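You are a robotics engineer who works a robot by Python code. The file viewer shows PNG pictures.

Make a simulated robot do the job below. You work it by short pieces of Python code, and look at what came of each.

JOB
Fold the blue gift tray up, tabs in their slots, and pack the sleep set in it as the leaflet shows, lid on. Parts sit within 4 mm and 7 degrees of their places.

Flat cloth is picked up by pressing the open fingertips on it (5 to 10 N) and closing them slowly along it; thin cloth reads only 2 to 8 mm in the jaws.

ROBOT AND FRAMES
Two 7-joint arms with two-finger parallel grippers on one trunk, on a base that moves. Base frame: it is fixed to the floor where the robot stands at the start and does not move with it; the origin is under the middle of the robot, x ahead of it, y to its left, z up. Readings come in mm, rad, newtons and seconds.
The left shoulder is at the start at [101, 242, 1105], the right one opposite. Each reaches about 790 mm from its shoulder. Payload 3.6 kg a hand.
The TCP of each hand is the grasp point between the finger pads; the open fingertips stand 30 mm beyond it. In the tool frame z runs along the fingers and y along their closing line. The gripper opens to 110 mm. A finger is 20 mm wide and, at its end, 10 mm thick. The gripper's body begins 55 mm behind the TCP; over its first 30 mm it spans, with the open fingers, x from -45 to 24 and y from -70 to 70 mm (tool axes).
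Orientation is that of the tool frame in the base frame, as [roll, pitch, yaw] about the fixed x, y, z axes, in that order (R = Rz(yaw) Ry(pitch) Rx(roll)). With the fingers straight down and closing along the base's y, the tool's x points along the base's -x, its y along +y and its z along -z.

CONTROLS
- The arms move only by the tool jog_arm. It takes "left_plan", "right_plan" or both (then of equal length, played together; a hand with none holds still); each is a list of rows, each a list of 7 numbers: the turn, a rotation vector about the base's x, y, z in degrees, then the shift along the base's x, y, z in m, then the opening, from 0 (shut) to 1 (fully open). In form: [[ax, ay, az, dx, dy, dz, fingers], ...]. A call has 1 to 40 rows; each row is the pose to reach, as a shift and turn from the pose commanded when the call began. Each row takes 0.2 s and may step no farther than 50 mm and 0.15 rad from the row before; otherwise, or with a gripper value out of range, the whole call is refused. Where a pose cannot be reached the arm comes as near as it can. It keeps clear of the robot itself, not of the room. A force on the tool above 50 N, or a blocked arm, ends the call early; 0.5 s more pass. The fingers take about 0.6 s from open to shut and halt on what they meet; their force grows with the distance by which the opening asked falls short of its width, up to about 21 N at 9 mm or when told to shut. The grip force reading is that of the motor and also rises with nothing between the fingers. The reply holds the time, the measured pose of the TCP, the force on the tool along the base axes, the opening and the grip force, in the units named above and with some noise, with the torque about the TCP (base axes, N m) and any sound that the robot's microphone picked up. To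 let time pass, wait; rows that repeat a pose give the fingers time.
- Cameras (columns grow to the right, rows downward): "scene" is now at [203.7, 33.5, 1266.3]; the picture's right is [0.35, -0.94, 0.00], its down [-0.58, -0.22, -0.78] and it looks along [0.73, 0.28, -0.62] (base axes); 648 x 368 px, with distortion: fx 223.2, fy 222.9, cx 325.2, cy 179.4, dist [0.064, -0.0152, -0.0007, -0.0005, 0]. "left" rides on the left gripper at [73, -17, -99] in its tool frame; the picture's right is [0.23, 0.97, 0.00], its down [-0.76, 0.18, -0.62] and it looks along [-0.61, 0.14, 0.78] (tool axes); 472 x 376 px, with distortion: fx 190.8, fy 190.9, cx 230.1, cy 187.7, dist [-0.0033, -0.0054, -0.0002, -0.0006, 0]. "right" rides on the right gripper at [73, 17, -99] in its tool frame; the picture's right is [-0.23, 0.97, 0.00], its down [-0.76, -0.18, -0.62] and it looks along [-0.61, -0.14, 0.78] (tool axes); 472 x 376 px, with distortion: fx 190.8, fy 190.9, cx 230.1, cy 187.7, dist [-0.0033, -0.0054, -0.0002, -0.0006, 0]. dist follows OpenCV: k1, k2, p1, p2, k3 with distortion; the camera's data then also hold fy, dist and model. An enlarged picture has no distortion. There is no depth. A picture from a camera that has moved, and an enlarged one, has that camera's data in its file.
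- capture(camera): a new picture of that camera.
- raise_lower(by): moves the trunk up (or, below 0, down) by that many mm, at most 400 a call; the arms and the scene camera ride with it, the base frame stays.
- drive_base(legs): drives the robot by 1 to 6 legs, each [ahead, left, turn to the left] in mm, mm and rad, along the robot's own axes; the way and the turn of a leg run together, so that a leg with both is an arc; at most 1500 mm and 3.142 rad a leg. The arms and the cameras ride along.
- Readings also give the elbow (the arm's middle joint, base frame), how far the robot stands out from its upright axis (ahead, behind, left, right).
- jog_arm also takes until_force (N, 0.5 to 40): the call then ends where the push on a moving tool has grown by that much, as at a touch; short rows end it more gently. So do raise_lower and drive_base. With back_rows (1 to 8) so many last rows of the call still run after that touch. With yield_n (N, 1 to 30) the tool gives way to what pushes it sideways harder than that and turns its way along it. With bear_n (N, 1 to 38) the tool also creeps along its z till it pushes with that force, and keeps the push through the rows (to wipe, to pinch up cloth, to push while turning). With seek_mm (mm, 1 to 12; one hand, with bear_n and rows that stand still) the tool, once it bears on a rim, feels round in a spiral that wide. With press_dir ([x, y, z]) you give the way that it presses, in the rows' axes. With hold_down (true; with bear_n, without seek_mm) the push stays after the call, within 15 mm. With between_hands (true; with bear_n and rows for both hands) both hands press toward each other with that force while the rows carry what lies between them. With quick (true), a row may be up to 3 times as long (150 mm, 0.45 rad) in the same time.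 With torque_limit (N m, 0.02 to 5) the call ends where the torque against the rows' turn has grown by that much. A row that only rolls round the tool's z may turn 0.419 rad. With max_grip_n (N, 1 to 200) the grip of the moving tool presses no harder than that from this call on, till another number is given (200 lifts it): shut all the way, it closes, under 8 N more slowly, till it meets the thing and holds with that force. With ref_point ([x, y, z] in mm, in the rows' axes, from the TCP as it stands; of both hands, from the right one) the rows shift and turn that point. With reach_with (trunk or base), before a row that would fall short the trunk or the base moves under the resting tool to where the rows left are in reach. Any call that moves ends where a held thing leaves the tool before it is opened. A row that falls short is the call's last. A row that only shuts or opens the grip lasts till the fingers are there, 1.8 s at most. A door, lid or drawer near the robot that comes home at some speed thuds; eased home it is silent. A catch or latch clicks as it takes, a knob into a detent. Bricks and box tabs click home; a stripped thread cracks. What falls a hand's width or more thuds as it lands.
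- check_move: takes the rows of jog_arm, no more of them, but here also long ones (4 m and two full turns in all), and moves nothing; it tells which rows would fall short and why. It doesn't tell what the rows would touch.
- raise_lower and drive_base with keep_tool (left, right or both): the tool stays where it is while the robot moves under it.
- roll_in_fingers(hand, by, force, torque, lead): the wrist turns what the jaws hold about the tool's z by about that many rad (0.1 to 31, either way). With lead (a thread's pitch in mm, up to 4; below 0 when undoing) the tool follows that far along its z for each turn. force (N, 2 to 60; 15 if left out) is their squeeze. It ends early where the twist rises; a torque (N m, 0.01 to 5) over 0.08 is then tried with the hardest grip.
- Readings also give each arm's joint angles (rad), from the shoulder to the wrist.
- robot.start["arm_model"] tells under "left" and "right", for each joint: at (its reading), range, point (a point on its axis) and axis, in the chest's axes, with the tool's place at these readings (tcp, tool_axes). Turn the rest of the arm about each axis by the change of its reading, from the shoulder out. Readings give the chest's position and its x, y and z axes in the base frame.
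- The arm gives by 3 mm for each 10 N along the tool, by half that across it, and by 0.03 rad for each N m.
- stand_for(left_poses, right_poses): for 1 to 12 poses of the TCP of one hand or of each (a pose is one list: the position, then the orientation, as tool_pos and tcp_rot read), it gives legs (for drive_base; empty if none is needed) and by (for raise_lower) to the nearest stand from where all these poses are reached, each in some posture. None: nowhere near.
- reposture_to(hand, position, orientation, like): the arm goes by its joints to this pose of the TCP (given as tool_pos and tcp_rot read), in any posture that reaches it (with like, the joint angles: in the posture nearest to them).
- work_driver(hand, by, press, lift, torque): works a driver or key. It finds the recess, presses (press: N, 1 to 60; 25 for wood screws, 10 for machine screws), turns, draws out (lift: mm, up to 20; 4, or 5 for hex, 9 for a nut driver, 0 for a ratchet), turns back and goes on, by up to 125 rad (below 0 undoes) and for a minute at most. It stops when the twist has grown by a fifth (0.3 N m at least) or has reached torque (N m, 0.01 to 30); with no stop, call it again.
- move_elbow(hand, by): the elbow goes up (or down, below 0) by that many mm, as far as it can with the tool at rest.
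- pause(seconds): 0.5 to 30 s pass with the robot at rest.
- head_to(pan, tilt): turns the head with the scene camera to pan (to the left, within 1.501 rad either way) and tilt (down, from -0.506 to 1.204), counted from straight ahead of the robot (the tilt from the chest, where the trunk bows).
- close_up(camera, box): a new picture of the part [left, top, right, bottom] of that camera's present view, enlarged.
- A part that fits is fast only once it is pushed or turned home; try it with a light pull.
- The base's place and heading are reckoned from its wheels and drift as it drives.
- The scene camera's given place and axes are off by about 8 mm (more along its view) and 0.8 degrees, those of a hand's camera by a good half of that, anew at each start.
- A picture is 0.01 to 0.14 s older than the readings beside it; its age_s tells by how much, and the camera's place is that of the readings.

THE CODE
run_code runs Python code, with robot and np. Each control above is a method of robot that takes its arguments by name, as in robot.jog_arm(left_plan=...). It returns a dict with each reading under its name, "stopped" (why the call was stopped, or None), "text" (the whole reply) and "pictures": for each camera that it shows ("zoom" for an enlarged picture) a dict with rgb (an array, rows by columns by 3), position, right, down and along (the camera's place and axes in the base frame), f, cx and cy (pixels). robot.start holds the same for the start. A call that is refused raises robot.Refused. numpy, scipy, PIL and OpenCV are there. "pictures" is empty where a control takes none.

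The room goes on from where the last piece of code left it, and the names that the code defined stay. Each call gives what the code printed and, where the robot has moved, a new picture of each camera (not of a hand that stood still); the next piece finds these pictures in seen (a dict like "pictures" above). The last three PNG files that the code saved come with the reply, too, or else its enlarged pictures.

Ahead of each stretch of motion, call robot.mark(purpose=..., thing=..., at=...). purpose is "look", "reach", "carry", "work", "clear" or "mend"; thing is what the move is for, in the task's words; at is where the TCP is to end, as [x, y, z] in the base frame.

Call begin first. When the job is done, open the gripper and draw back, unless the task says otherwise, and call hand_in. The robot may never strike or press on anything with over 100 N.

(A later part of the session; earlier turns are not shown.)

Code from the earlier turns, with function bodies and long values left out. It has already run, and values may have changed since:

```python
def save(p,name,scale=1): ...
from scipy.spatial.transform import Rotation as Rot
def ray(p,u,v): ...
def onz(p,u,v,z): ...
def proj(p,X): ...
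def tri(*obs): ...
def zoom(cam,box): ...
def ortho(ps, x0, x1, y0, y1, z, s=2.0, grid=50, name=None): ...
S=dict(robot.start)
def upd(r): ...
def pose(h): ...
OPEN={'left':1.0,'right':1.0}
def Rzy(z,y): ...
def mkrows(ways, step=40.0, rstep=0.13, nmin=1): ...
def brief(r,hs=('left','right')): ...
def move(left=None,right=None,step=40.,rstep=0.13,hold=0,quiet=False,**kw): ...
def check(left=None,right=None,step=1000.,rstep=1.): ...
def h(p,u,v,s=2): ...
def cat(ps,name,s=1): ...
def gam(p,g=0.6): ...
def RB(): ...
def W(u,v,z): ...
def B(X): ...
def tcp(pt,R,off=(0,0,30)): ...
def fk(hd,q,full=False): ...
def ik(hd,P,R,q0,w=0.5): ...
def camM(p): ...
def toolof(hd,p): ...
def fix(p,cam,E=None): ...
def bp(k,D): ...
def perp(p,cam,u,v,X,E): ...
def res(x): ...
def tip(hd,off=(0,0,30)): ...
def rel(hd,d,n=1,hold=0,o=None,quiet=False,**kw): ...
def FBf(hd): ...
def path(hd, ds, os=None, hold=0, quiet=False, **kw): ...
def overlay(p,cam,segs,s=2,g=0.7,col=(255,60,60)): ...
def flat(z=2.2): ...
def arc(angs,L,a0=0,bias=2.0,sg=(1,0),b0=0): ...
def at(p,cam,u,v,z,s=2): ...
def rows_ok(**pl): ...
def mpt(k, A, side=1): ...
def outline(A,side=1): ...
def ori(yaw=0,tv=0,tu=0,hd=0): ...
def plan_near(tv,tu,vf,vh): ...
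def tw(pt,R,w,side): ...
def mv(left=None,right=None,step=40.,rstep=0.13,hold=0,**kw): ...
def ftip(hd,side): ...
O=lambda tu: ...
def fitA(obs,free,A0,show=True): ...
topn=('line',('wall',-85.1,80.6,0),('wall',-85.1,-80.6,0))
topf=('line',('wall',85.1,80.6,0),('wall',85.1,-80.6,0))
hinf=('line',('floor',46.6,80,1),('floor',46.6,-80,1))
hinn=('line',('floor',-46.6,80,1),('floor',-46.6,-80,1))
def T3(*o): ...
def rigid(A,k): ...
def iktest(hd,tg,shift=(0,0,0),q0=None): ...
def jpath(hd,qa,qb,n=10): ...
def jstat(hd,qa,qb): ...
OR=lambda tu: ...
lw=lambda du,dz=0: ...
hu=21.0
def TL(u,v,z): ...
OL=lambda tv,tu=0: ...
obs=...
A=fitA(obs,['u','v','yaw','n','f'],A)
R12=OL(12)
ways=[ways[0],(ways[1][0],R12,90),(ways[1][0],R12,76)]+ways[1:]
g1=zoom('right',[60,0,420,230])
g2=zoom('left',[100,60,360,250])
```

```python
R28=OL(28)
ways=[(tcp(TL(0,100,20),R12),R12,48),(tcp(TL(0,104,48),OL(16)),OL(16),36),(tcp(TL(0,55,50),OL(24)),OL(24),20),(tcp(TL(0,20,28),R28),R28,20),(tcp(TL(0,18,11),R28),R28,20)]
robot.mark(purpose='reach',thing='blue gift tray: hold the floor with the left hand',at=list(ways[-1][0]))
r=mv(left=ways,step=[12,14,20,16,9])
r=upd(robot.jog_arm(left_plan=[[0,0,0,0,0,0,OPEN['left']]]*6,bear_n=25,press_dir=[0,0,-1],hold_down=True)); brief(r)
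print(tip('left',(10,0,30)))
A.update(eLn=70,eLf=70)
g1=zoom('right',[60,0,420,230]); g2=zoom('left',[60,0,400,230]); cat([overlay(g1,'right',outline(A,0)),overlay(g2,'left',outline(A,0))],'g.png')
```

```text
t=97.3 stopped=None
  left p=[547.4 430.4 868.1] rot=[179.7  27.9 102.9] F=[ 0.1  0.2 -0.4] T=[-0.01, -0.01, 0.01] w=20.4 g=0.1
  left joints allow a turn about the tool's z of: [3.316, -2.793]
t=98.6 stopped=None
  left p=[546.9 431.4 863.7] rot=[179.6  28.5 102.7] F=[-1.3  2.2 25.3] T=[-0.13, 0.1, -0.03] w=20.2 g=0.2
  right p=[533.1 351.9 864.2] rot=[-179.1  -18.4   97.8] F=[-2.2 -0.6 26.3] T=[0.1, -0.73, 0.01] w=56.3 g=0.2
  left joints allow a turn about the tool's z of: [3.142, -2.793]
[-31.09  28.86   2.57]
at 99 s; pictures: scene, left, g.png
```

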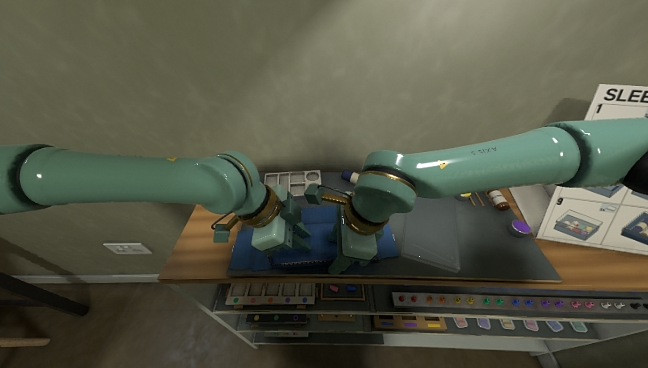

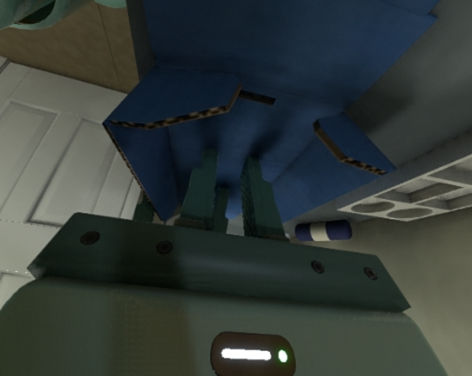

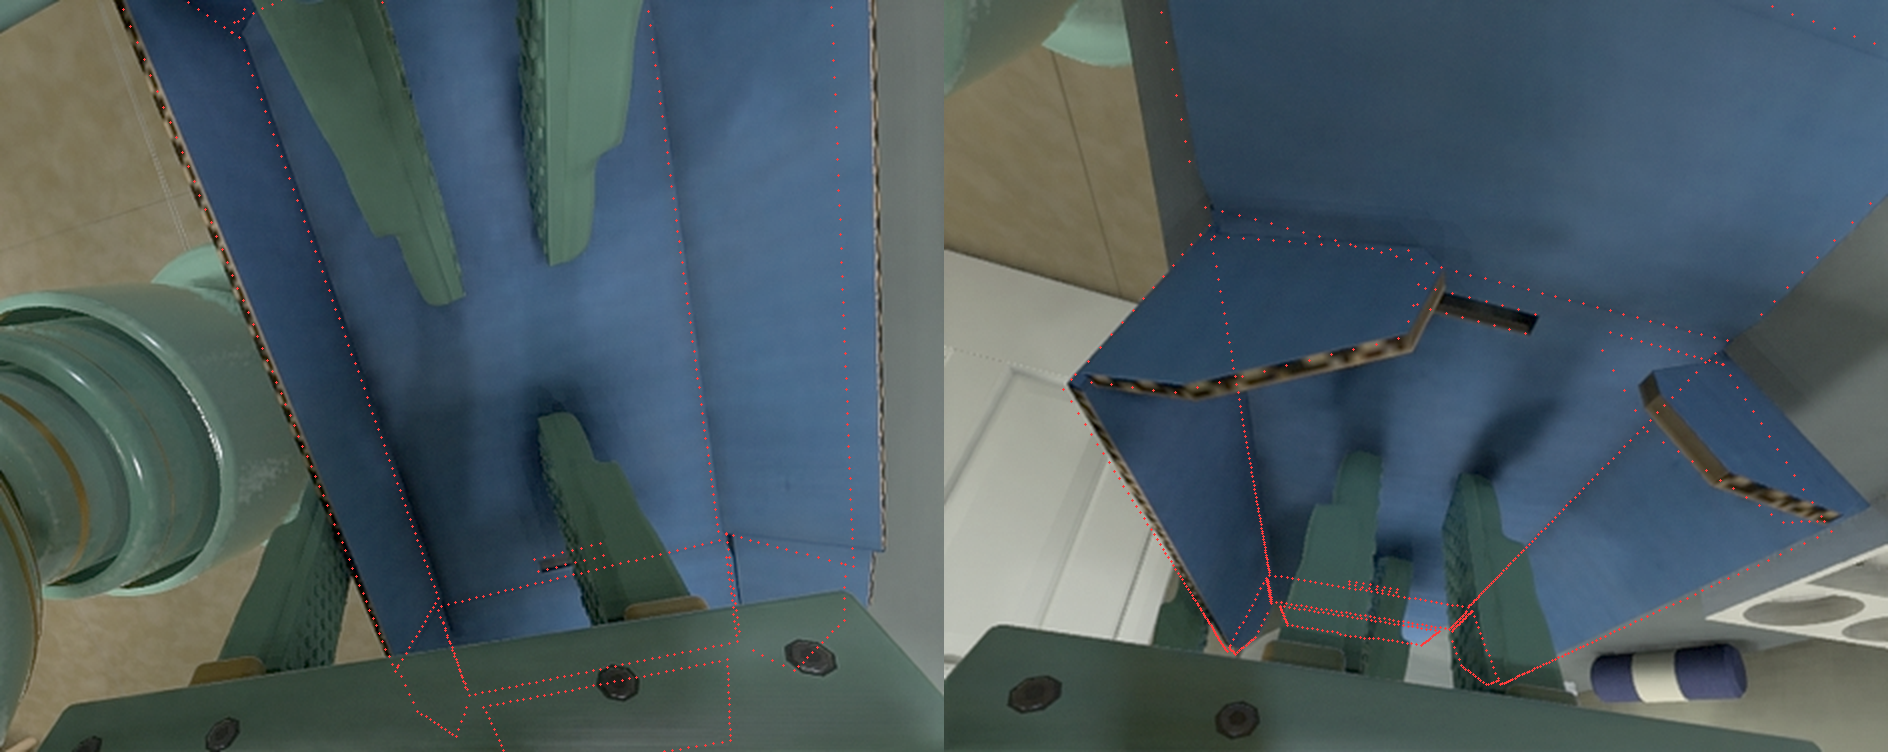

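```python
obs=[(('floor',10.9,74.8),'left',h(g2,1533-944,334)),(('wall',-85.1,80.6,0),'left',h(g2,1071-944,385)),(('wall',85.1,80.6,0),'left',h(g2,1866-944,507)),(('floor',-46.6,83.6,0),'left',h(g2,1212-944,208)),
(('ear',-67.6,122.4,0),'left',h(g2,1411-944,345)),(('ear',67.6,122.4,0),'left',h(g2,1650-944,403)),(('ear',-82.4,97.4,0),'left',h(g2,1195-944,392)),(('ear',82.4,97.4,0),'left',h(g2,1722-944,478)),
(('floor',-10.9,-79.3),'right',h(g1,539,572)),(('floor',46.6,-81),'right',h(g1,729,538)),(hinn,'right',h(g1,262,90)),(hinf,'right',h(g1,650,10)),(topf,'right',h(g1,874,10)),(('wall',85.1,-80.6,0),'right',h(g1,882,549)),(topn,'right',h(g1,125,10))]
A=fitA(obs,['u','v','yaw','n','f','eLn','eLf'],A)
```

```text
{'u': -26.6, 'v': 6.4, 'yaw': 6.0, 'n': 77.5, 'f': 65.1, 'eLn': 74.0, 'eLf': 70.5} res [ 0.8  0.7  4.8  1.6  0.1  2.6  1.1 15.2  4.   5.8  0.7  1.   4.2  3.8  1.2]
at 99 s; pictures: none, as the robot has not moved
```

```python
obsL=[(('floor',10.9,74.8),'left',h(g2,1533-944,334)),(('wall',-85.1,80.6,0),'left',h(g2,1071-944,385)),(('wall',85.1,80.6,0),'left',h(g2,1866-944,507)),(('floor',-46.6,83.6,0),'left',h(g2,1212-944,208)),(('floor',46.6,83.6,0),'left',h(g2,1726-944,345)),
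(('ear',-67.6,122.4,0),'left',h(g2,1411-944,345)),(('ear',67.6,122.4,0),'left',h(g2,1722-944,478)),(('ear',54,122.4,0),'left',h(g2,1650-944,403)),(('ear',-82.4,97.4,0),'left',h(g2,1195-944,392)),(hinn,'left',h(g2,1268-944,570))]
obsR=[(('floor',-10.9,-79.3),'right',h(g1,539,572)),(('floor',46.6,-81),'right',h(g1,729,538)),(hinn,'right',h(g1,262,90)),(hinf,'right',h(g1,650,10)),(topf,'right',h(g1,874,10)),(('wall',85.1,-80.6,0),'right',h(g1,882,549)),(topn,'right',h(g1,125,10))]
_=fitA(obsL,['u','v','yaw','n','f','eLn','eLf'],A); _=fitA(obsR,['u','v','yaw','n','f'],A); A=fitA(obsL+obsR,['u','v','yaw','n','f','eLn','eLf'],A)
```

```text
{'u': -28.3, 'v': 4.7, 'yaw': 4.5, 'n': 77.1, 'f': 51.0, 'eLn': 72.0, 'eLf': 70.4} res [1.2 0.8 1.8 0.7 1.4 0.1 0.5 0.5 0.9 0.2]
{'u': -27.5, 'v': 3.5, 'yaw': 4.7, 'n': 74.5, 'f': 47.3} res [1.4 1.8 0.2 1.1 0.2 0.1 0. ]
{'u': -27.7, 'v': 4.4, 'yaw': 4.8, 'n': 76.6, 'f': 50.8, 'eLn': 71.4, 'eLf': 70.3} res [1.4 1.1 1.7 0.3 1.4 0.3 0.6 0.6 1.4 0.7 0.8 2.6 0.5 0.8 1.  1.2 0.9]
at 99 s; pictures: none, as the robot has not moved
```

```python
CMD={}
def est(hd):
    p,R=pose(hd); F=np.array(S[hd+'_ft_force']); T_=np.array(S[hd+'_ft_torque']); z=R.apply([0,0,1])
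    if np.linalg.norm(F)<1.5: return p,R
    return p-(0.17*F+0.16*z*(F@z)), Rot.from_rotvec(-0.03*T_)*R
def base(hd):
    if CMD.get(hd) is None: CMD[hd]=est(hd)
    return CMD[hd]
def mkrows(ways,step=40.,rstep=0.13,nmin=1):
    n=len(next(iter(ways.values()))); rows={h_:[] for h_ in ways}
    st={h_:base(h_) for h_ in ways}; prev={h_:(st[h_][0],st[h_][1],OPEN[h_]) for h_ in ways}
    steps=step if isinstance(step,(list,tuple)) else [step]*n
    for i in range(n):
        tg={};k=nmin
        for h_ in ways:
            p,R,o=ways[h_][i]; p0,R0,o0=prev[h_]
            p=p0 if p is None else np.array(p,float); R=R0 if R is None else R; o=o0 if o is None else o/110.
            tg[h_]=(p,R,o); k=max(k,int(np.ceil(np.linalg.norm(p-p0)/steps[i]-1e-6)),int(np.ceil((R*R0.inv()).magnitude()/rstep-1e-6)))
        for h_ in ways:
            p,R,o=tg[h_]; p0,R0,o0=prev[h_]; rv=(R*R0.inv()).as_rotvec()
            for j in range(1,k+1):
                t=j/k; Rt=Rot.from_rotvec(rv*t)*R0
                rows[h_].append([float(a) for a in list(np.degrees((Rt*st[h_][1].inv()).as_rotvec()))+list((p0+(p-p0)*t-st[h_][0])/1000)+[np.clip(o0+(o-o0)*t,0,1)]])
            prev[h_]=tg[h_]
    return rows
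def jog(rows,quiet=False,**kw):
    b={h_:base(h_) for h_ in rows}
    r=upd(robot.jog_arm(**{h_+'_plan':rows[h_] for h_ in rows},**kw))
    for h_ in rows:
        l=rows[h_][-1]; OPEN[h_]=l[6]
        if r['stopped'] or 'out of reach' in r['text'] or any(k in kw for k in('bear_n','yield_n')): CMD[h_]=None
        else:
            p=b[h_][0]+np.array(l[3:6])*1000; R=Rot.from_rotvec(np.radians(l[:3]))*b[h_][1]; pe,Re=est(h_)
            CMD[h_]=(p+0.5*(pe-p),Rot.from_rotvec(0.5*(Re*R.inv()).as_rotvec())*R)
    if not quiet: brief(r,list(rows))
    return r
def mv(left=None,right=None,step=40.,rstep=0.13,hold=0,**kw):
    ways={h_:w for h_,w in(('left',left),('right',right)) if w is not None}
    rows=mkrows(ways,step,rstep)
    for h_ in rows: rows[h_]+=[rows[h_][-1]]*hold
    if not rows_ok(**{h_+'_plan':rows[h_] for h_ in rows}): raise RuntimeError('not in reach')
    return jog(rows,**kw)
def path(hd,ds,os=None,hold=0,**kw):
    rows=[[0,0,0,*map(float,RB().apply(d)/1000),float(OPEN[hd] if os is None else os[i]/110)] for i,d in enumerate(ds)]
    return jog({hd:rows+[rows[-1]]*hold},**kw)
def rel(hd,d,n=1,hold=0,o=None,**kw):
    o0=OPEN[hd]*110
    return path(hd,[np.array(d,float)*(i+1)/n for i in range(n)],None if o is None else [o0+(o-o0)*(i+1)/n for i in range(n)],hold,**kw)
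def bear(hd,n,rows=6,**kw): return jog({hd:[[0,0,0,0,0,0,OPEN[hd]]]*rows},bear_n=n,press_dir=[0,0,-1],hold_down=True,**kw)
def LT(X): return Rot.from_euler('z',-A['yaw'],degrees=True).apply(np.array(X)-[A['u'],A['v'],0])
print(LT(ftip('right',-1)))
OR=lambda tv,tu=0: ori(-90,tv,tu,A['yaw']); Rr=OR(-12)
ways=[tw(TL(-58,-42,24),OR(-17,-6),62,-1),tw(TL(-52,-58,26),OR(-15,-14),84,-1),tw(TL(-46,-85,22),OR(-13,-16),110,-1),tw(TL(-39,-114,14),OR(-12,-13),110,-1),tw(TL(-39,-115,11),OR(-12,-2),110,-1),(tcp(TL(3,-111,9),Rr),Rr,110)]
robot.mark(purpose='reach',thing='right ears of the tray',at=list(ways[-1][0]))
r=mv(right=ways,step=10,rstep=.08)
print(LT(tip('right')),FBf('right'),FBf('left'))
g1=zoom('right',[110,40,370,250]); g2=zoom('scene',[300,195,420,285]); cat([overlay(g1,'right',outline(A,0)),gam(g2)],'g.png')
```

```text
[-60.43 -32.34   6.15]
t=103.8 stopped=None
  right p=[586.6 287.2 865.2] rot=[-179.5  -11.6  102.9] F=[0.1 0.3 0.2] T=[0.03, 0.0, 0.01] w=109.8 g=0.6
  right joints allow a turn about the tool's z of: [4.189, -2.443]
[   4.55 -113.22    5.82] [0.14 0.28 0.2 ] [-0.9   1.44 24.4 ]
at 104 s; pictures: scene, right, g.png
```

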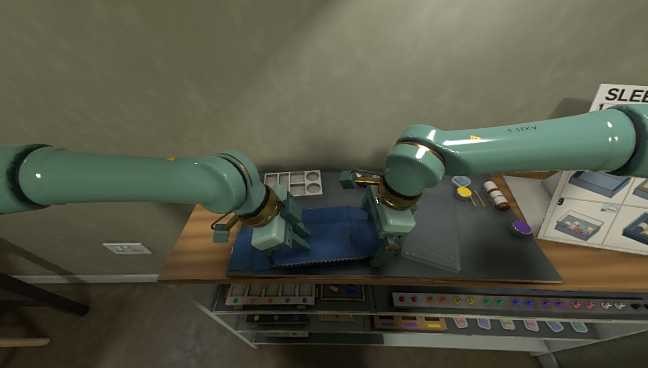

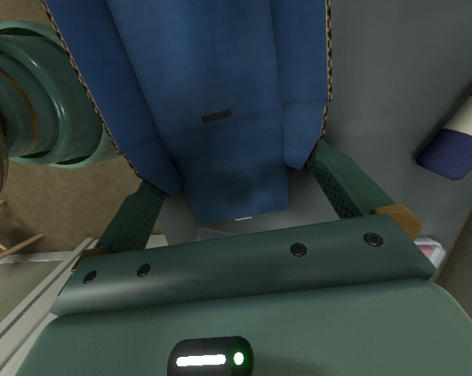

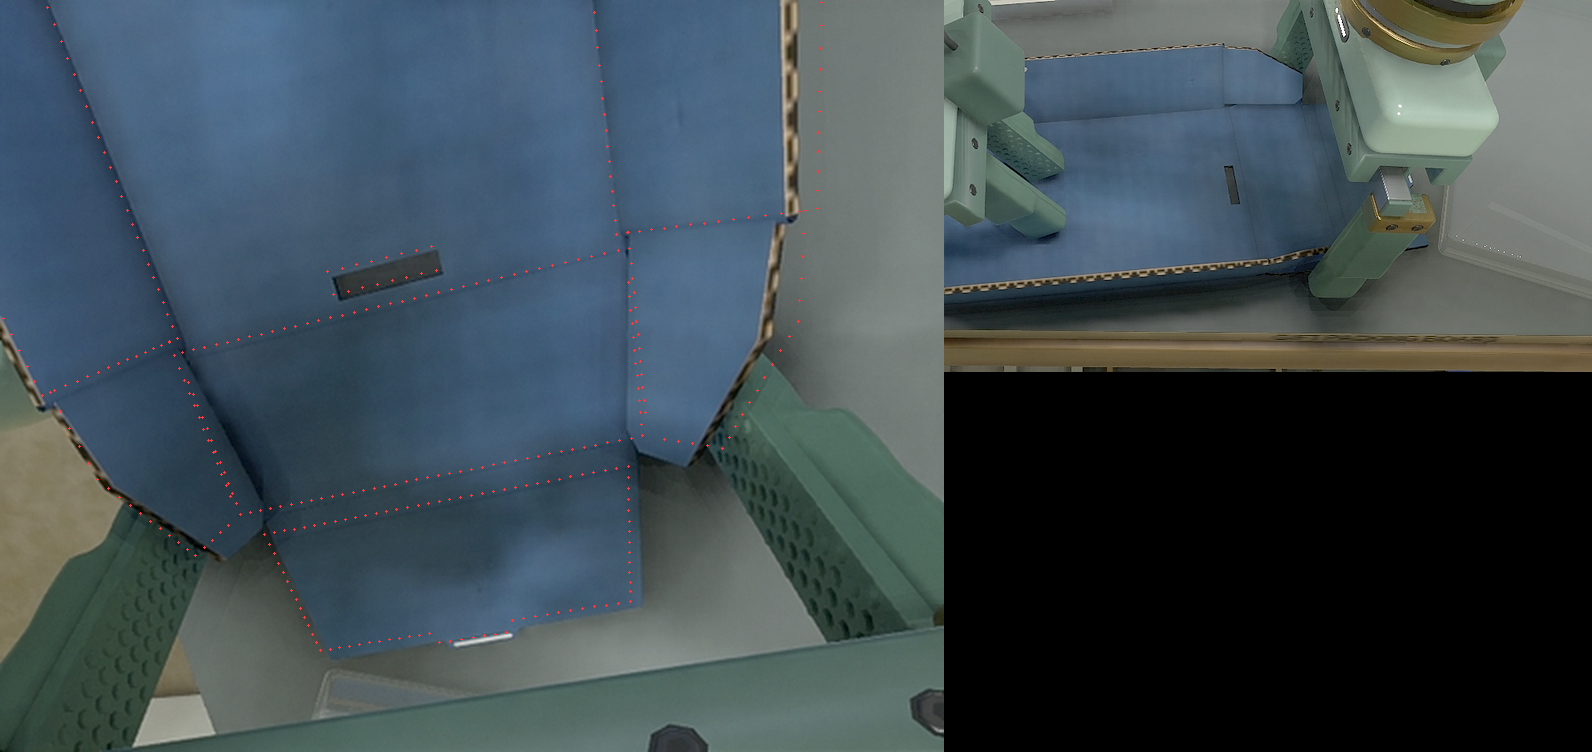

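```python
obs=[(('floor',-10.9,-79.3),'right',h(g1,339,300)),(('floor',10.9,-79.3),'right',h(g1,443,274)),(('floor',-10.9,-74.8),'right',h(g1,332,278)),(('floor',10.9,-74.8),'right',h(g1,438,250)),(('inner',-41,-166),'right',h(g1,332,660)),(('inner',41,-166),'right',h(g1,642,605)),(hinn,'right',h(g1,50,10)),(hinf,'right',h(g1,596,10)),(('wall',85.1,-80.6,0),'right',h(g1,792,218)),(('wall',-85.1,-80.6,0),'right',h(g1,42,408))]
A=fitA(obs,['u','v','yaw','n','f'],A); Rr=OR(-12)
ways=[(tcp(TL(0,-v-10,z),Rr),Rr,w) for v,z,w in[(100,8.5,104),(100,8.5,90),(100,8.5,76),(100,8.5,62),(93,8.5,48),(82,8.5,44),(72,8.5,44),(65,8.5,44)]]
robot.mark(purpose='work',thing='right ears: fold in',at=list(ways[-1][0]))
r=mv(right=ways,step=5,hold=1)
print(LT(tip('right')),FBf('right'),FBf('left'))
A.update(eRn=135,eRf=135)
g1=zoom('right',[110,40,370,250]); o1=overlay(g1,'right',outline(A,0))
R0=OR(0)
ways=[(tcp(TL(0,-114,8.5),OR(-8)),OR(-8),44),(tcp(TL(0,-122,8.5),OR(-5)),OR(-5),75),(tcp(TL(0,-126.6,7),OR(-1)),OR(-1),110),(tcp(TL(0,-126.6,4),R0),R0,110)]
robot.mark(purpose='reach',thing='right end wall',at=list(ways[-1][0]))
r=mv(right=ways,step=[10,4,2,3])
print(LT(tip('right')),FBf('right'),FBf('left'))
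A.update(eRn=70,eRf=70)
g2=zoom('right',[110,40,370,250]); cat([o1,overlay(g2,'right',outline(A,0))],'g.png')
```

```text
{'u': -27.8, 'v': 3.2, 'yaw': 5.8, 'n': 72.3, 'f': 62.3} res [0.2 0.  0.2 0.2 0.7 0.4 0.7 0.4 0.1 0.1]
t=107.9 stopped=None
  right p=[576.2 321.1 866.4] rot=[-180.   -11.3  103.8] F=[ 0.  -2.9 -1.9] T=[-0.04, -0.02, -0.03] w=43.9 g=0.0
  right joints allow a turn about the tool's z of: [4.189, -2.443]
[  1.05 -76.81   6.99] [-0.41 -2.87 -1.9 ] [-1.62  1.35 23.7 ]
t=110.5 stopped=None
  right p=[587.  279.1 862.4] rot=[-179.9    0.2  103.9] F=[-0.6  1.2  0.7] T=[-0.04, -0.01, 0.0] w=109.6 g=0.0
  right joints allow a turn about the tool's z of: [4.189, -2.443]
[   1.31 -126.17    2.4 ] [-0.42  1.27  0.7 ] [-1.75  1.16 24.2 ]
at 110 s; pictures: scene, right, g.png
```

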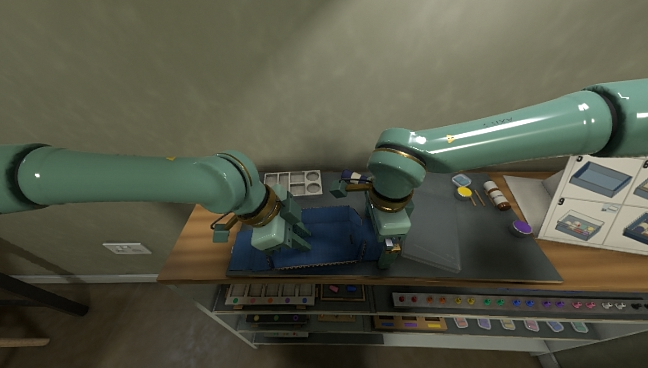

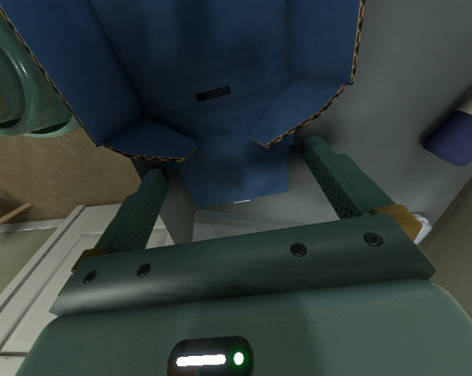

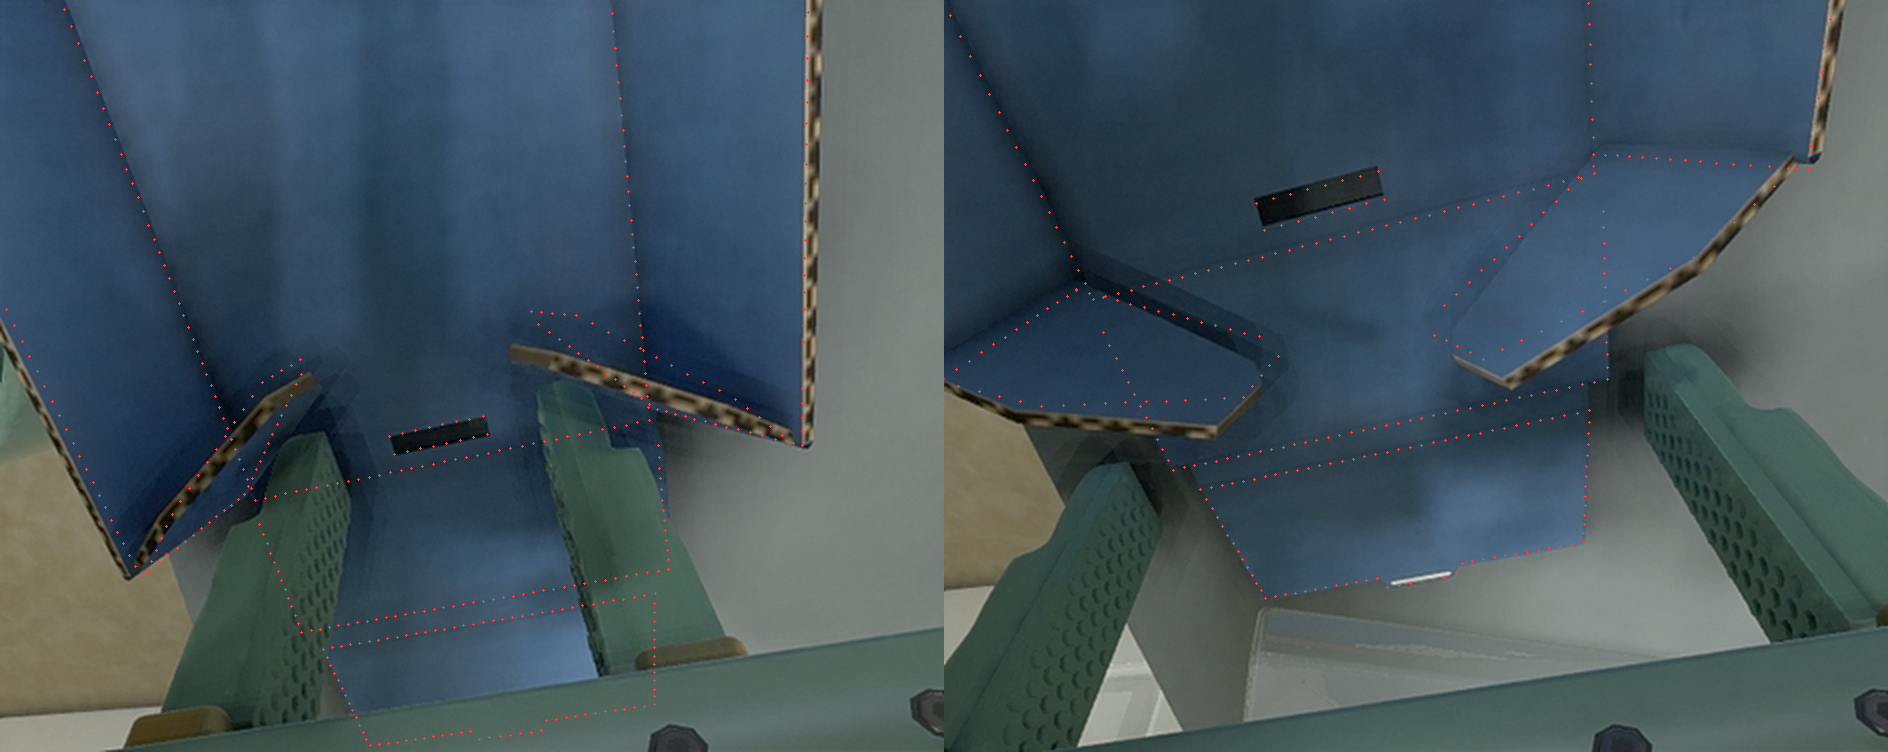

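```python
r=rel('right',(-1,0,-4.5),6,until_force=1.5)
print(LT(tip('right')))
r=rel('right',(0,0,0),1,o=0,hold=1,max_grip_n=10)
print(LT(tip('right')),FBf('right'))
g2=zoom('right',[140,100,340,230]); cat([overlay(g2,'right',outline(A,1))],'g.png')
```

```text
t=112.4 stopped=stopped in row 6 (right hand): the force on the tool changed by as much as was asked; the commanded pose now lies on the row's line, as far along as the tool got
  right p=[586.  278.3 861.4] rot=[-179.9    0.2  103.9] F=[0.6 0.2 0.6] T=[0.03, -0.01, -0.01] w=109.6 g=0.1
  right joints allow a turn about the tool's z of: [4.189, -2.443] | stopped in row 6 (right hand): the force on the tool changed by as much as was asked; the commanded pose now lies on the row's line, as far along as the tool got
[   0.14 -126.7     1.4 ]
t=113.7 stopped=None
  right p=[586.6 278.7 859.3] rot=[179.9   0.2 103.8] F=[1.6 0.2 0.9] T=[-0.03, -0.24, -0.03] w=95.1 g=9.9
  right joints allow a turn about the tool's z of: [4.189, -2.443]
[   0.98 -126.46   -0.7 ] [ 1.61 -0.03  0.9 ]
at 114 s; pictures: scene, right, g.png
```

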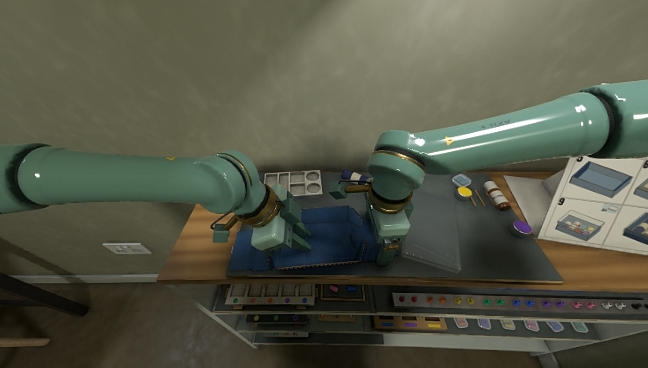

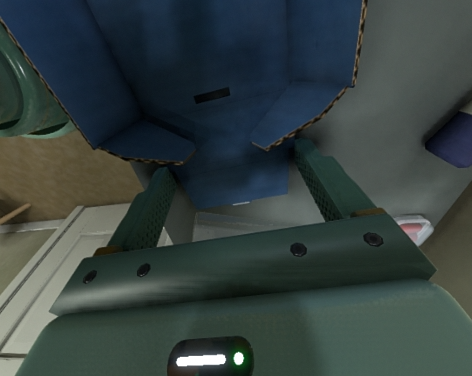

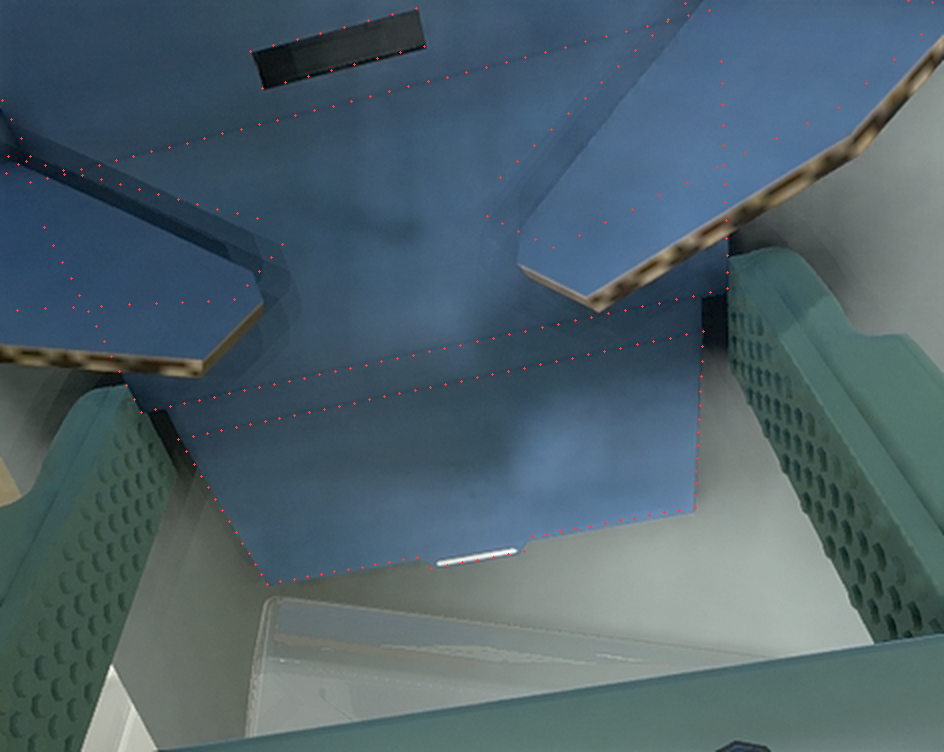

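```python
def lv(d): return Rot.from_euler('z',A['yaw'],degrees=True).apply(d)
def endarc(sg,angs):
    ds=[]
    for a in angs:
        rr=38-1.2*min(a,40)/40; t=np.radians(a); ds.append(lv([0,-sg*(38-rr*np.cos(t)),rr*np.sin(t)+0.5]))
    return ds
robot.mark(purpose='work',thing='right end wall: fold up',at=list(tcp(TL(0,-96,36),R0)))
r=path('right',endarc(-1,[3,7,12,18,25,32,40,48,56,64,71,78]),hold=1)
print(LT(tip('right')),FBf('right'),FBf('left'))
A.update(wR=76,eRn=80,eRf=80)
g1=zoom('right',[110,0,370,230]); g2=zoom('scene',[300,195,420,285]); cat([overlay(g1,'right',outline(A,0)),overlay(g2,'scene',outline(A,0),1.5)],'g.png')
```

```text
t=116.5 stopped=None
  right p=[579.  305.4 896.4] rot=[-179.6    0.4  103.5] F=[ 1.9 -1.7 -1. ] T=[-0.06, -0.05, -0.05] w=95.1 g=9.9
  right joints allow a turn about the tool's z of: [4.189, -2.443]
[ -0.23 -98.83  36.4 ] [ 1.64 -1.95 -1.  ] [-1.31  2.11 24.8 ]
at 117 s; pictures: scene, right, g.png
```

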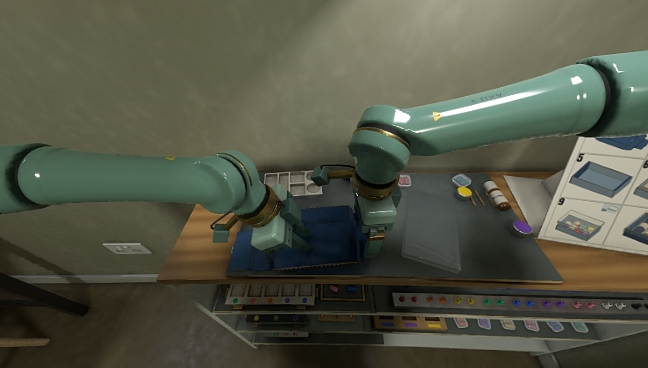

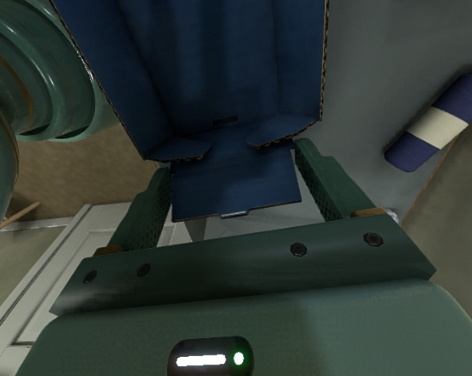

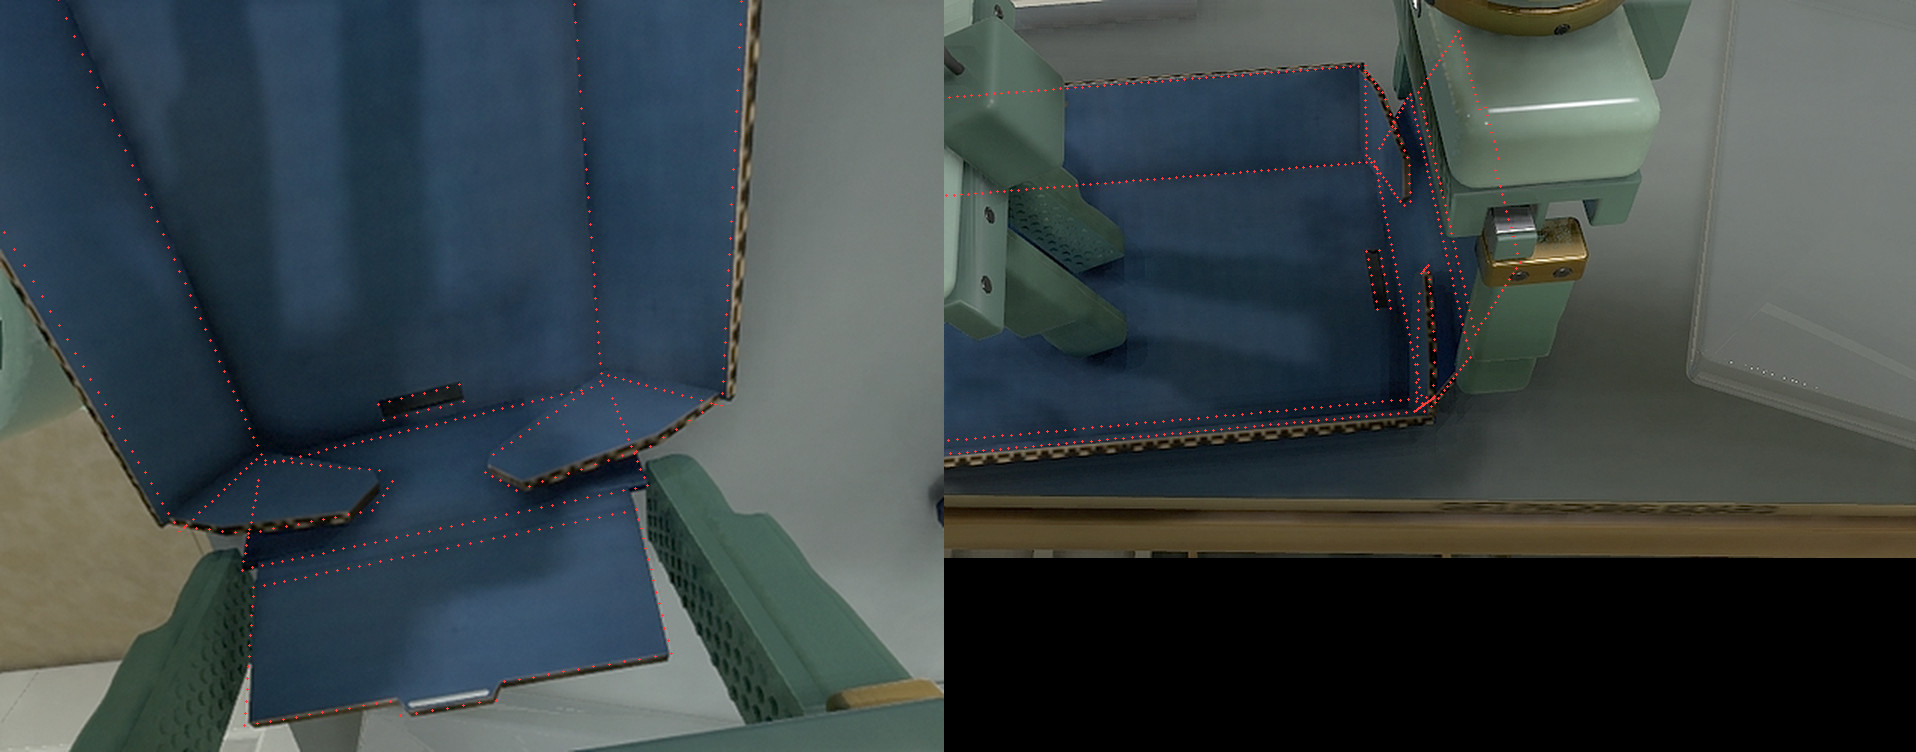

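```python
a0=endarc(-1,[78])[0]
r=path('right',[d-a0 for d in endarc(-1,[82,86,86,78,68,58,50])])
robot.mark(purpose='clear',thing='right end wall',at=list(pose('right')[0]))
r=rel('right',(0,0,0),1,o=110,hold=1,max_grip_n=200)
print(LT(tip('right')),FBf('right'),FBf('left'))
A.update(wR=45,eRn=65,eRf=65)
g1=zoom('right',[110,0,370,230]); g2=zoom('scene',[300,195,420,285]); cat([overlay(g1,'right',outline(A,0)),overlay(g2,'scene',outline(A,0),1.5)],'g.png')
```

```text
t=118.3 stopped=None
  right p=[582.9 292.3 888.2] rot=[-180.    -0.2  103.8] F=[2.5 0.  1.2] T=[0.03, -0.04, 0.0] w=95.3 g=9.7
  right joints allow a turn about the tool's z of: [4.189, -2.443]
t=119.1 stopped=None
  right p=[581.7 291.3 887. ] rot=[180.   -0.1 103.8] F=[-0.7  0.2 -0.2] T=[-0.02, 0.01, -0.02] w=110.2 g=0.1
  right joints allow a turn about the tool's z of: [4.189, -2.443]
[  -0.79 -112.93   27.  ] [-0.66  0.3  -0.2 ] [-1.21  1.39 24.4 ]
at 119 s; pictures: scene, right, g.png
```

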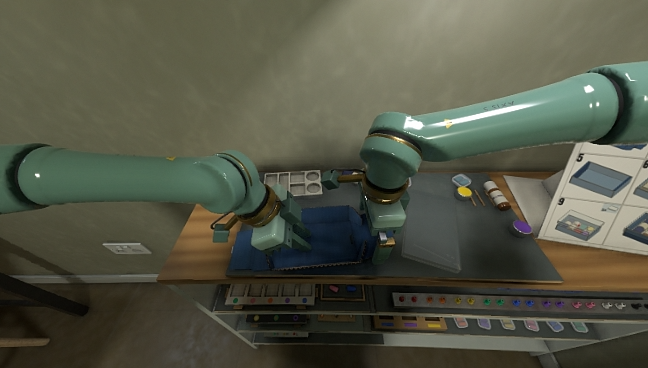

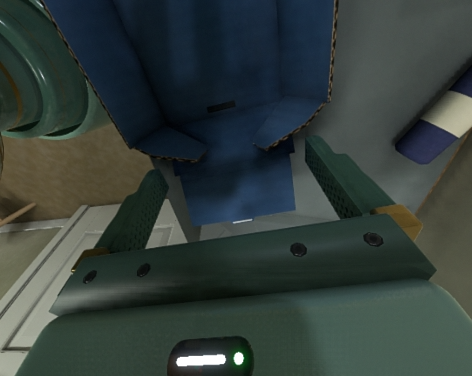

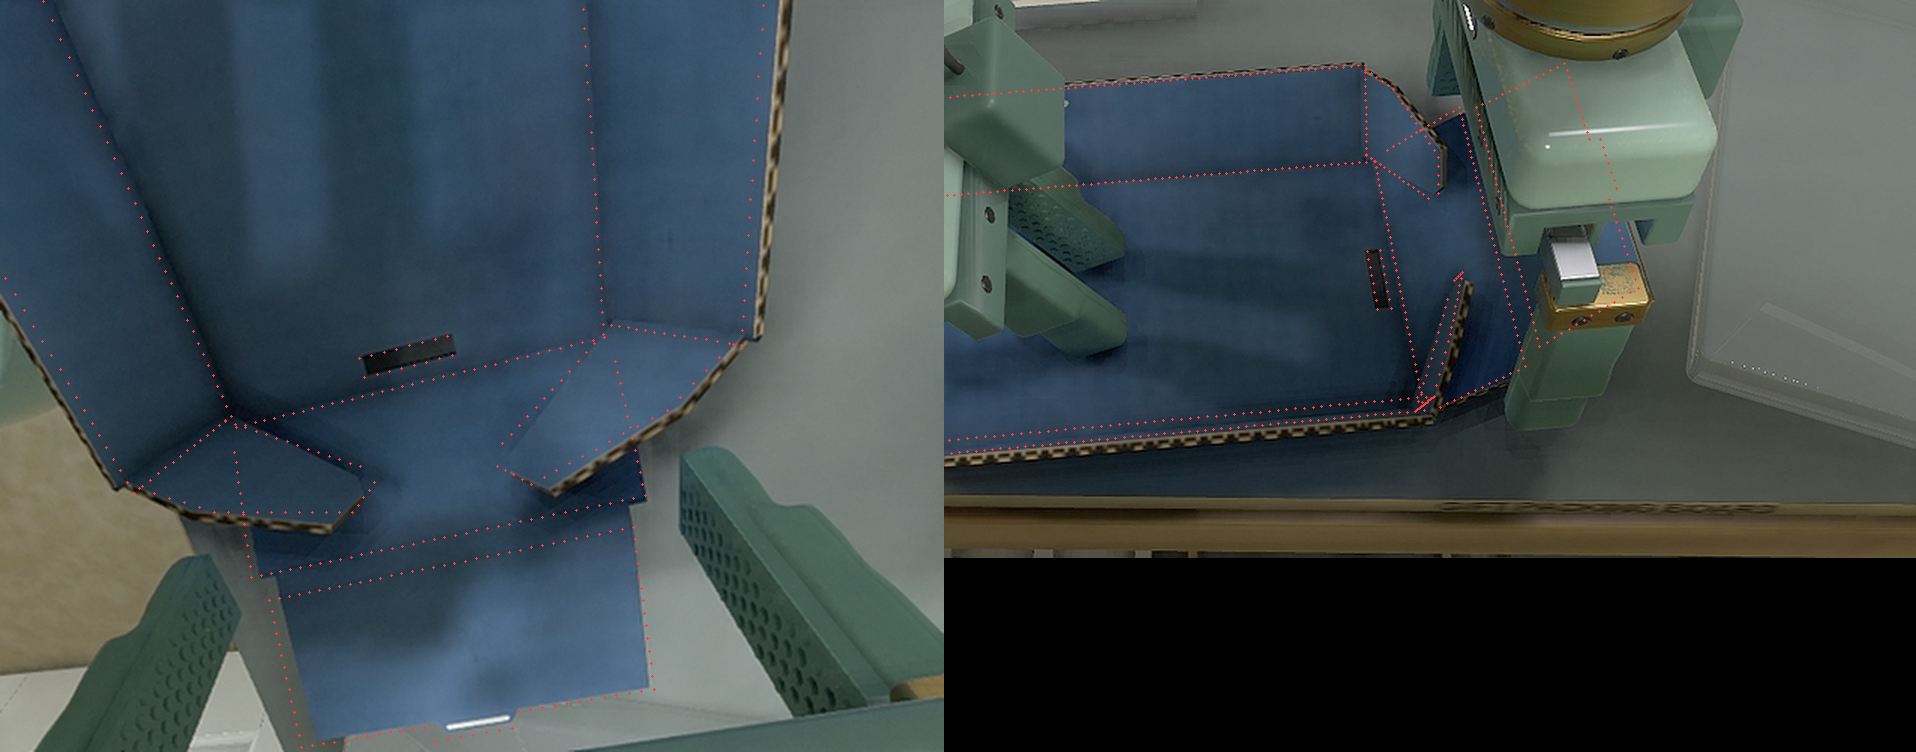

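```python
pl=LT(tip('left')); R28=OL(28)
robot.mark(purpose='work',thing='blue gift tray: nudge away from the edge',at=list(pose('left')[0]+RB().apply([11,0,0])))
b=B(base('left')[0])
r=mv(left=[(W(*(b+[1,0,4])),None,None),(W(*(b+[12.5,0,4])),None,None)],right=[(tcp(TL(3,-112,40),OR(-2)),OR(-2),110),(tcp(TL(10,-95,56),OR(-6)),OR(-6),100)],step=[7,6])
d=tip('left')-TL(*pl); print('dragged',d); A['u']+=d[0]; A['v']+=d[1]
Rh=OR(-18); RL0=OL(0)
robot.mark(purpose='reach',thing='left end wall, and the floor for holding',at=list(tcp(TL(0,126.6,4),RL0)))
r=mv(left=[(tcp(TL(0,30,42),OL(26)),OL(26),24),(tcp(TL(0,85,60),OL(16)),OL(16),60),(tcp(TL(0,128,48),OL(6)),OL(6),100),(tcp(TL(0,127,22),OL(1)),OL(1),110),(tcp(TL(0,126.6,4.5),RL0),RL0,110)],
     right=[(tcp(TL(0,-72,60),OR(-10)),OR(-10),70),(tcp(TL(0,-50,55),OR(-14)),OR(-14),36),(tcp(TL(0,-26,38),OR(-17)),OR(-17),24),(tcp(TL(0,-19,20),Rh),Rh,24),(tcp(TL(0,-18,10),Rh),Rh,24)],step=[16,20,18,12,8])
robot.mark(purpose='work',thing='blue gift tray: hold the floor down',at=list(pose('right')[0]))
r=bear('right',25)
print(LT(tip('left')),LT(tip('right')))
A.update(wR=42,eRn=62,eRf=62,n=66,f=58)
g1=zoom('left',[110,20,370,230]); g2=zoom('right',[60,0,420,230]); cat([overlay(g1,'left',outline(A,1)),overlay(g2,'right',outline(A,1))],'g.png')
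```

```text
t=120.9 stopped=None
  left p=[559.1 432.6 863.7] rot=[-179.7   28.2  103. ] F=[-6.1  2.5 17.9] T=[-0.04, 0.13, -0.04] w=20.3 g=0.0
  right p=[587.9 307.8 915.9] rot=[-179.9   -5.8  104.2] F=[-0.5  0.3  0.3] T=[-0.01, 0.01, -0.02] w=99.8 g=0.1
  left joints allow a turn about the tool's z of: [3.142, -2.793] | right joints allow a turn about the tool's z of: [4.189, -2.269]
dragged [11.07 -0.49 -0.47]
t=125.1 stopped=None
  left p=[535.3 528.3 862.1] rot=[-179.9    0.   104.2] F=[ 0.2 -0.3 -0.1] T=[0.01, -0.08, -0.02] w=110.1 g=0.1
  right p=[573.  374.6 869.7] rot=[-179.7  -17.9  103.8] F=[-1.1 -0.6  1. ] T=[0.0, -0.02, -0.01] w=24.1 g=0.1
  left joints allow a turn about the tool's z of: [4.014, -2.967] | right joints allow a turn about the tool's z of: [4.189, -2.443]
t=126.5 stopped=None
  right p=[574.  375.7 863.5] rot=[179.9 -18.  103.9] F=[ 0.8 -3.1 27. ] T=[-0.08, 0.09, -0.03] w=24.0 g=0.1
  right joints allow a turn about the tool's z of: [4.014, -2.443]
[ -2.66 130.39   3.5 ] [  1.18 -18.3    4.98]
at 127 s; pictures: scene, right, left, g.png
```

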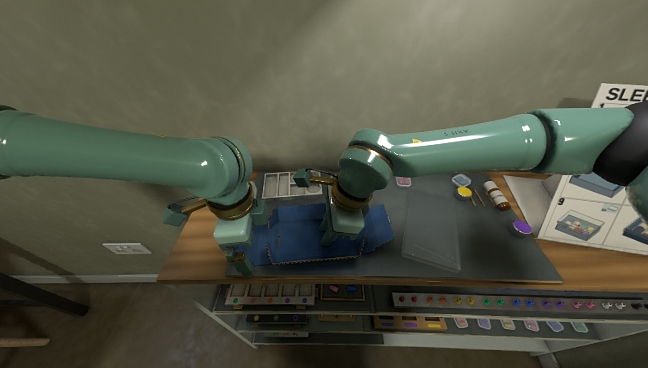

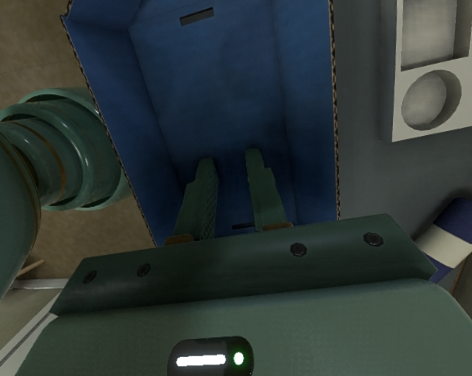

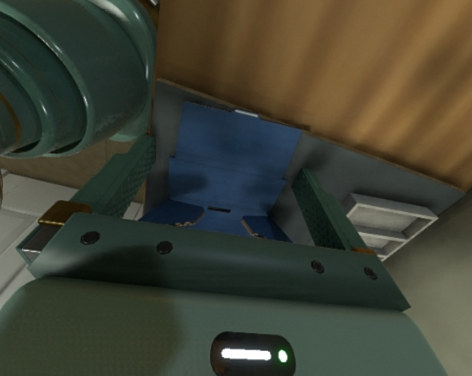

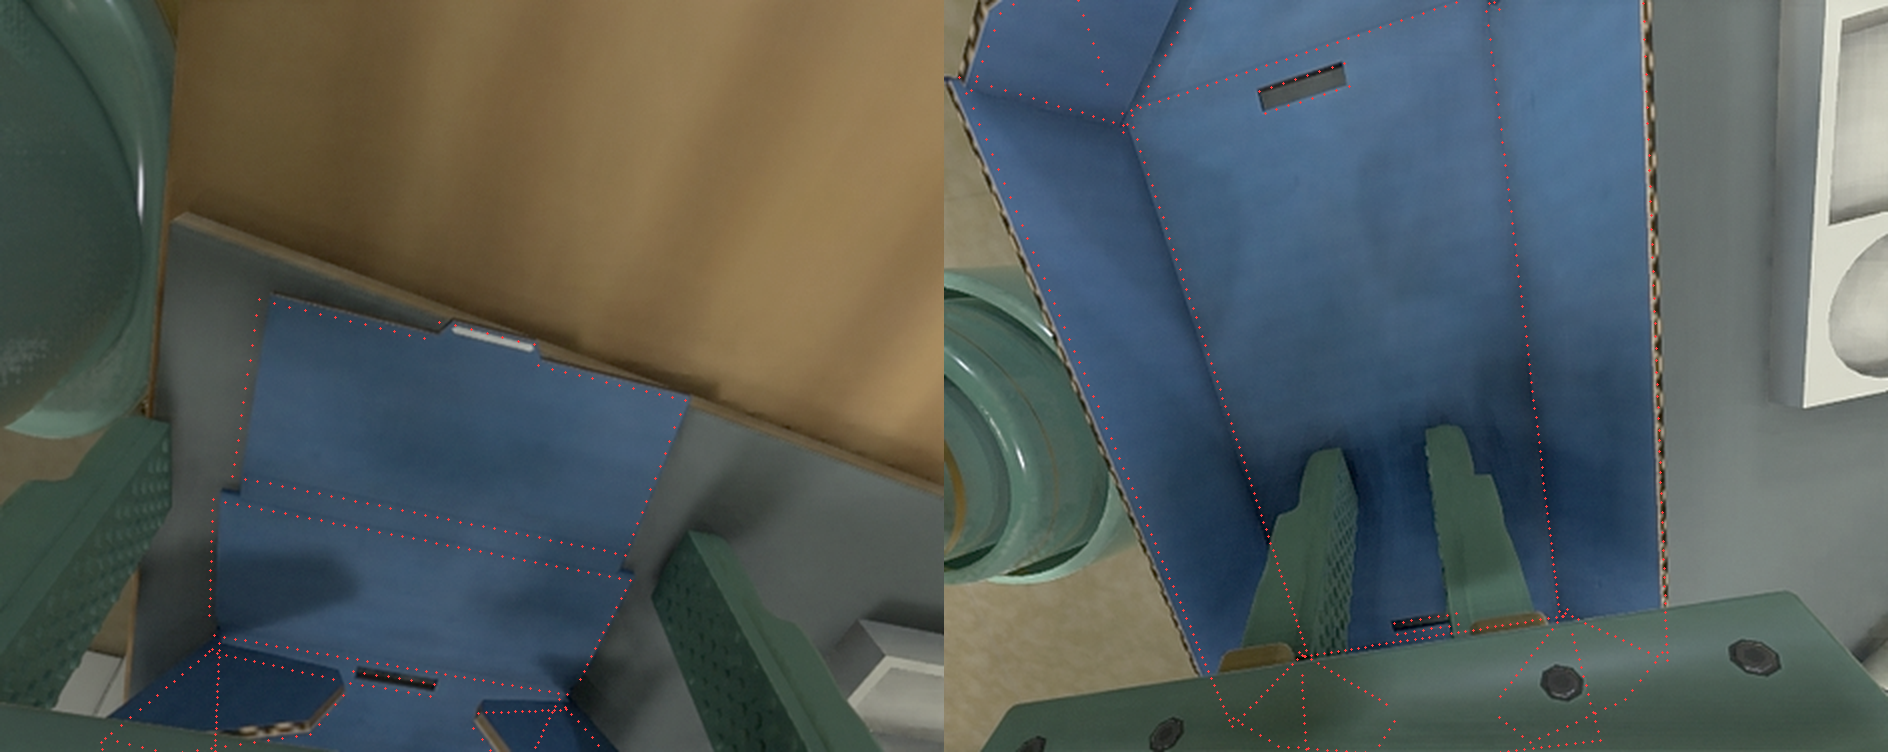

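```python
obs=[(('floor',-10.9,74.8),'left',h(g1,355,680)),(('floor',10.9,74.8),'left',h(g1,436,692)),(('inner',-41,166),'left',h(g1,272,295)),(('inner',41,166),'left',h(g1,688,396)),(('end',-47.9,123),'left',h(g1,221,492)),(('end',47.9,123),'left',h(g1,634,574))]
AL=fitA(obs,['u','v','yaw'],A)
tg=mpt(('floor',0,126.3,0),AL); d=tg-tip('left'); print(d)
robot.mark(purpose='reach',thing='left end wall',at=list(tcp([tg[0],tg[1],0],RL0)))
r=path('left',[(d[0]*.6,d[1]*.6,-.5),(d[0],d[1],-1.2)]+[(d[0],d[1],-1.2-.7*i) for i in range(1,8)],until_force=1.5)
print(tip('left')-tg)
r=rel('left',(0,0,0),1,o=0,hold=1,max_grip_n=10)
print(tip('left')-tg,FBf('left'))
g1=zoom('left',[130,110,340,230]); cat([overlay(g1,'left',outline(AL,1))],'g.png')
```

```text
{'u': -16.0, 'v': 4.1, 'yaw': 5.6} res [0.1 0.3 1.1 1.4 0.7 1.1]
[ 4.17 -2.34 -1.8 ]
t=128.6 stopped=stopped in row 8 (left hand): the force on the tool changed by as much as was asked; the commanded pose now lies on the row's line, as far along as the tool got
  left p=[538.4 525.9 860.2] rot=[-180.     0.   104.2] F=[-0.6 -0.3  1.1] T=[0.01, -0.02, 0.01] w=110.1 g=0.0
  left joints allow a turn about the tool's z of: [4.014, -2.967] | stopped in row 8 (left hand): the force on the tool changed by as much as was asked; the commanded pose now lies on the row's line, as far along as the tool got
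[ 1.65 -0.72 -1.5 ]
t=129.9 stopped=None
  left p=[535.2 524.6 861.1] rot=[-180.     0.   104.2] F=[-2.3  1.   1.9] T=[-0.03, 0.08, -0.02] w=94.9 g=10.3
  left joints allow a turn about the tool's z of: [4.014, -2.967]
[-1.7  -1.55 -0.6 ] [-2.13  1.32  1.9 ]
at 130 s; pictures: scene, left, g.png
```

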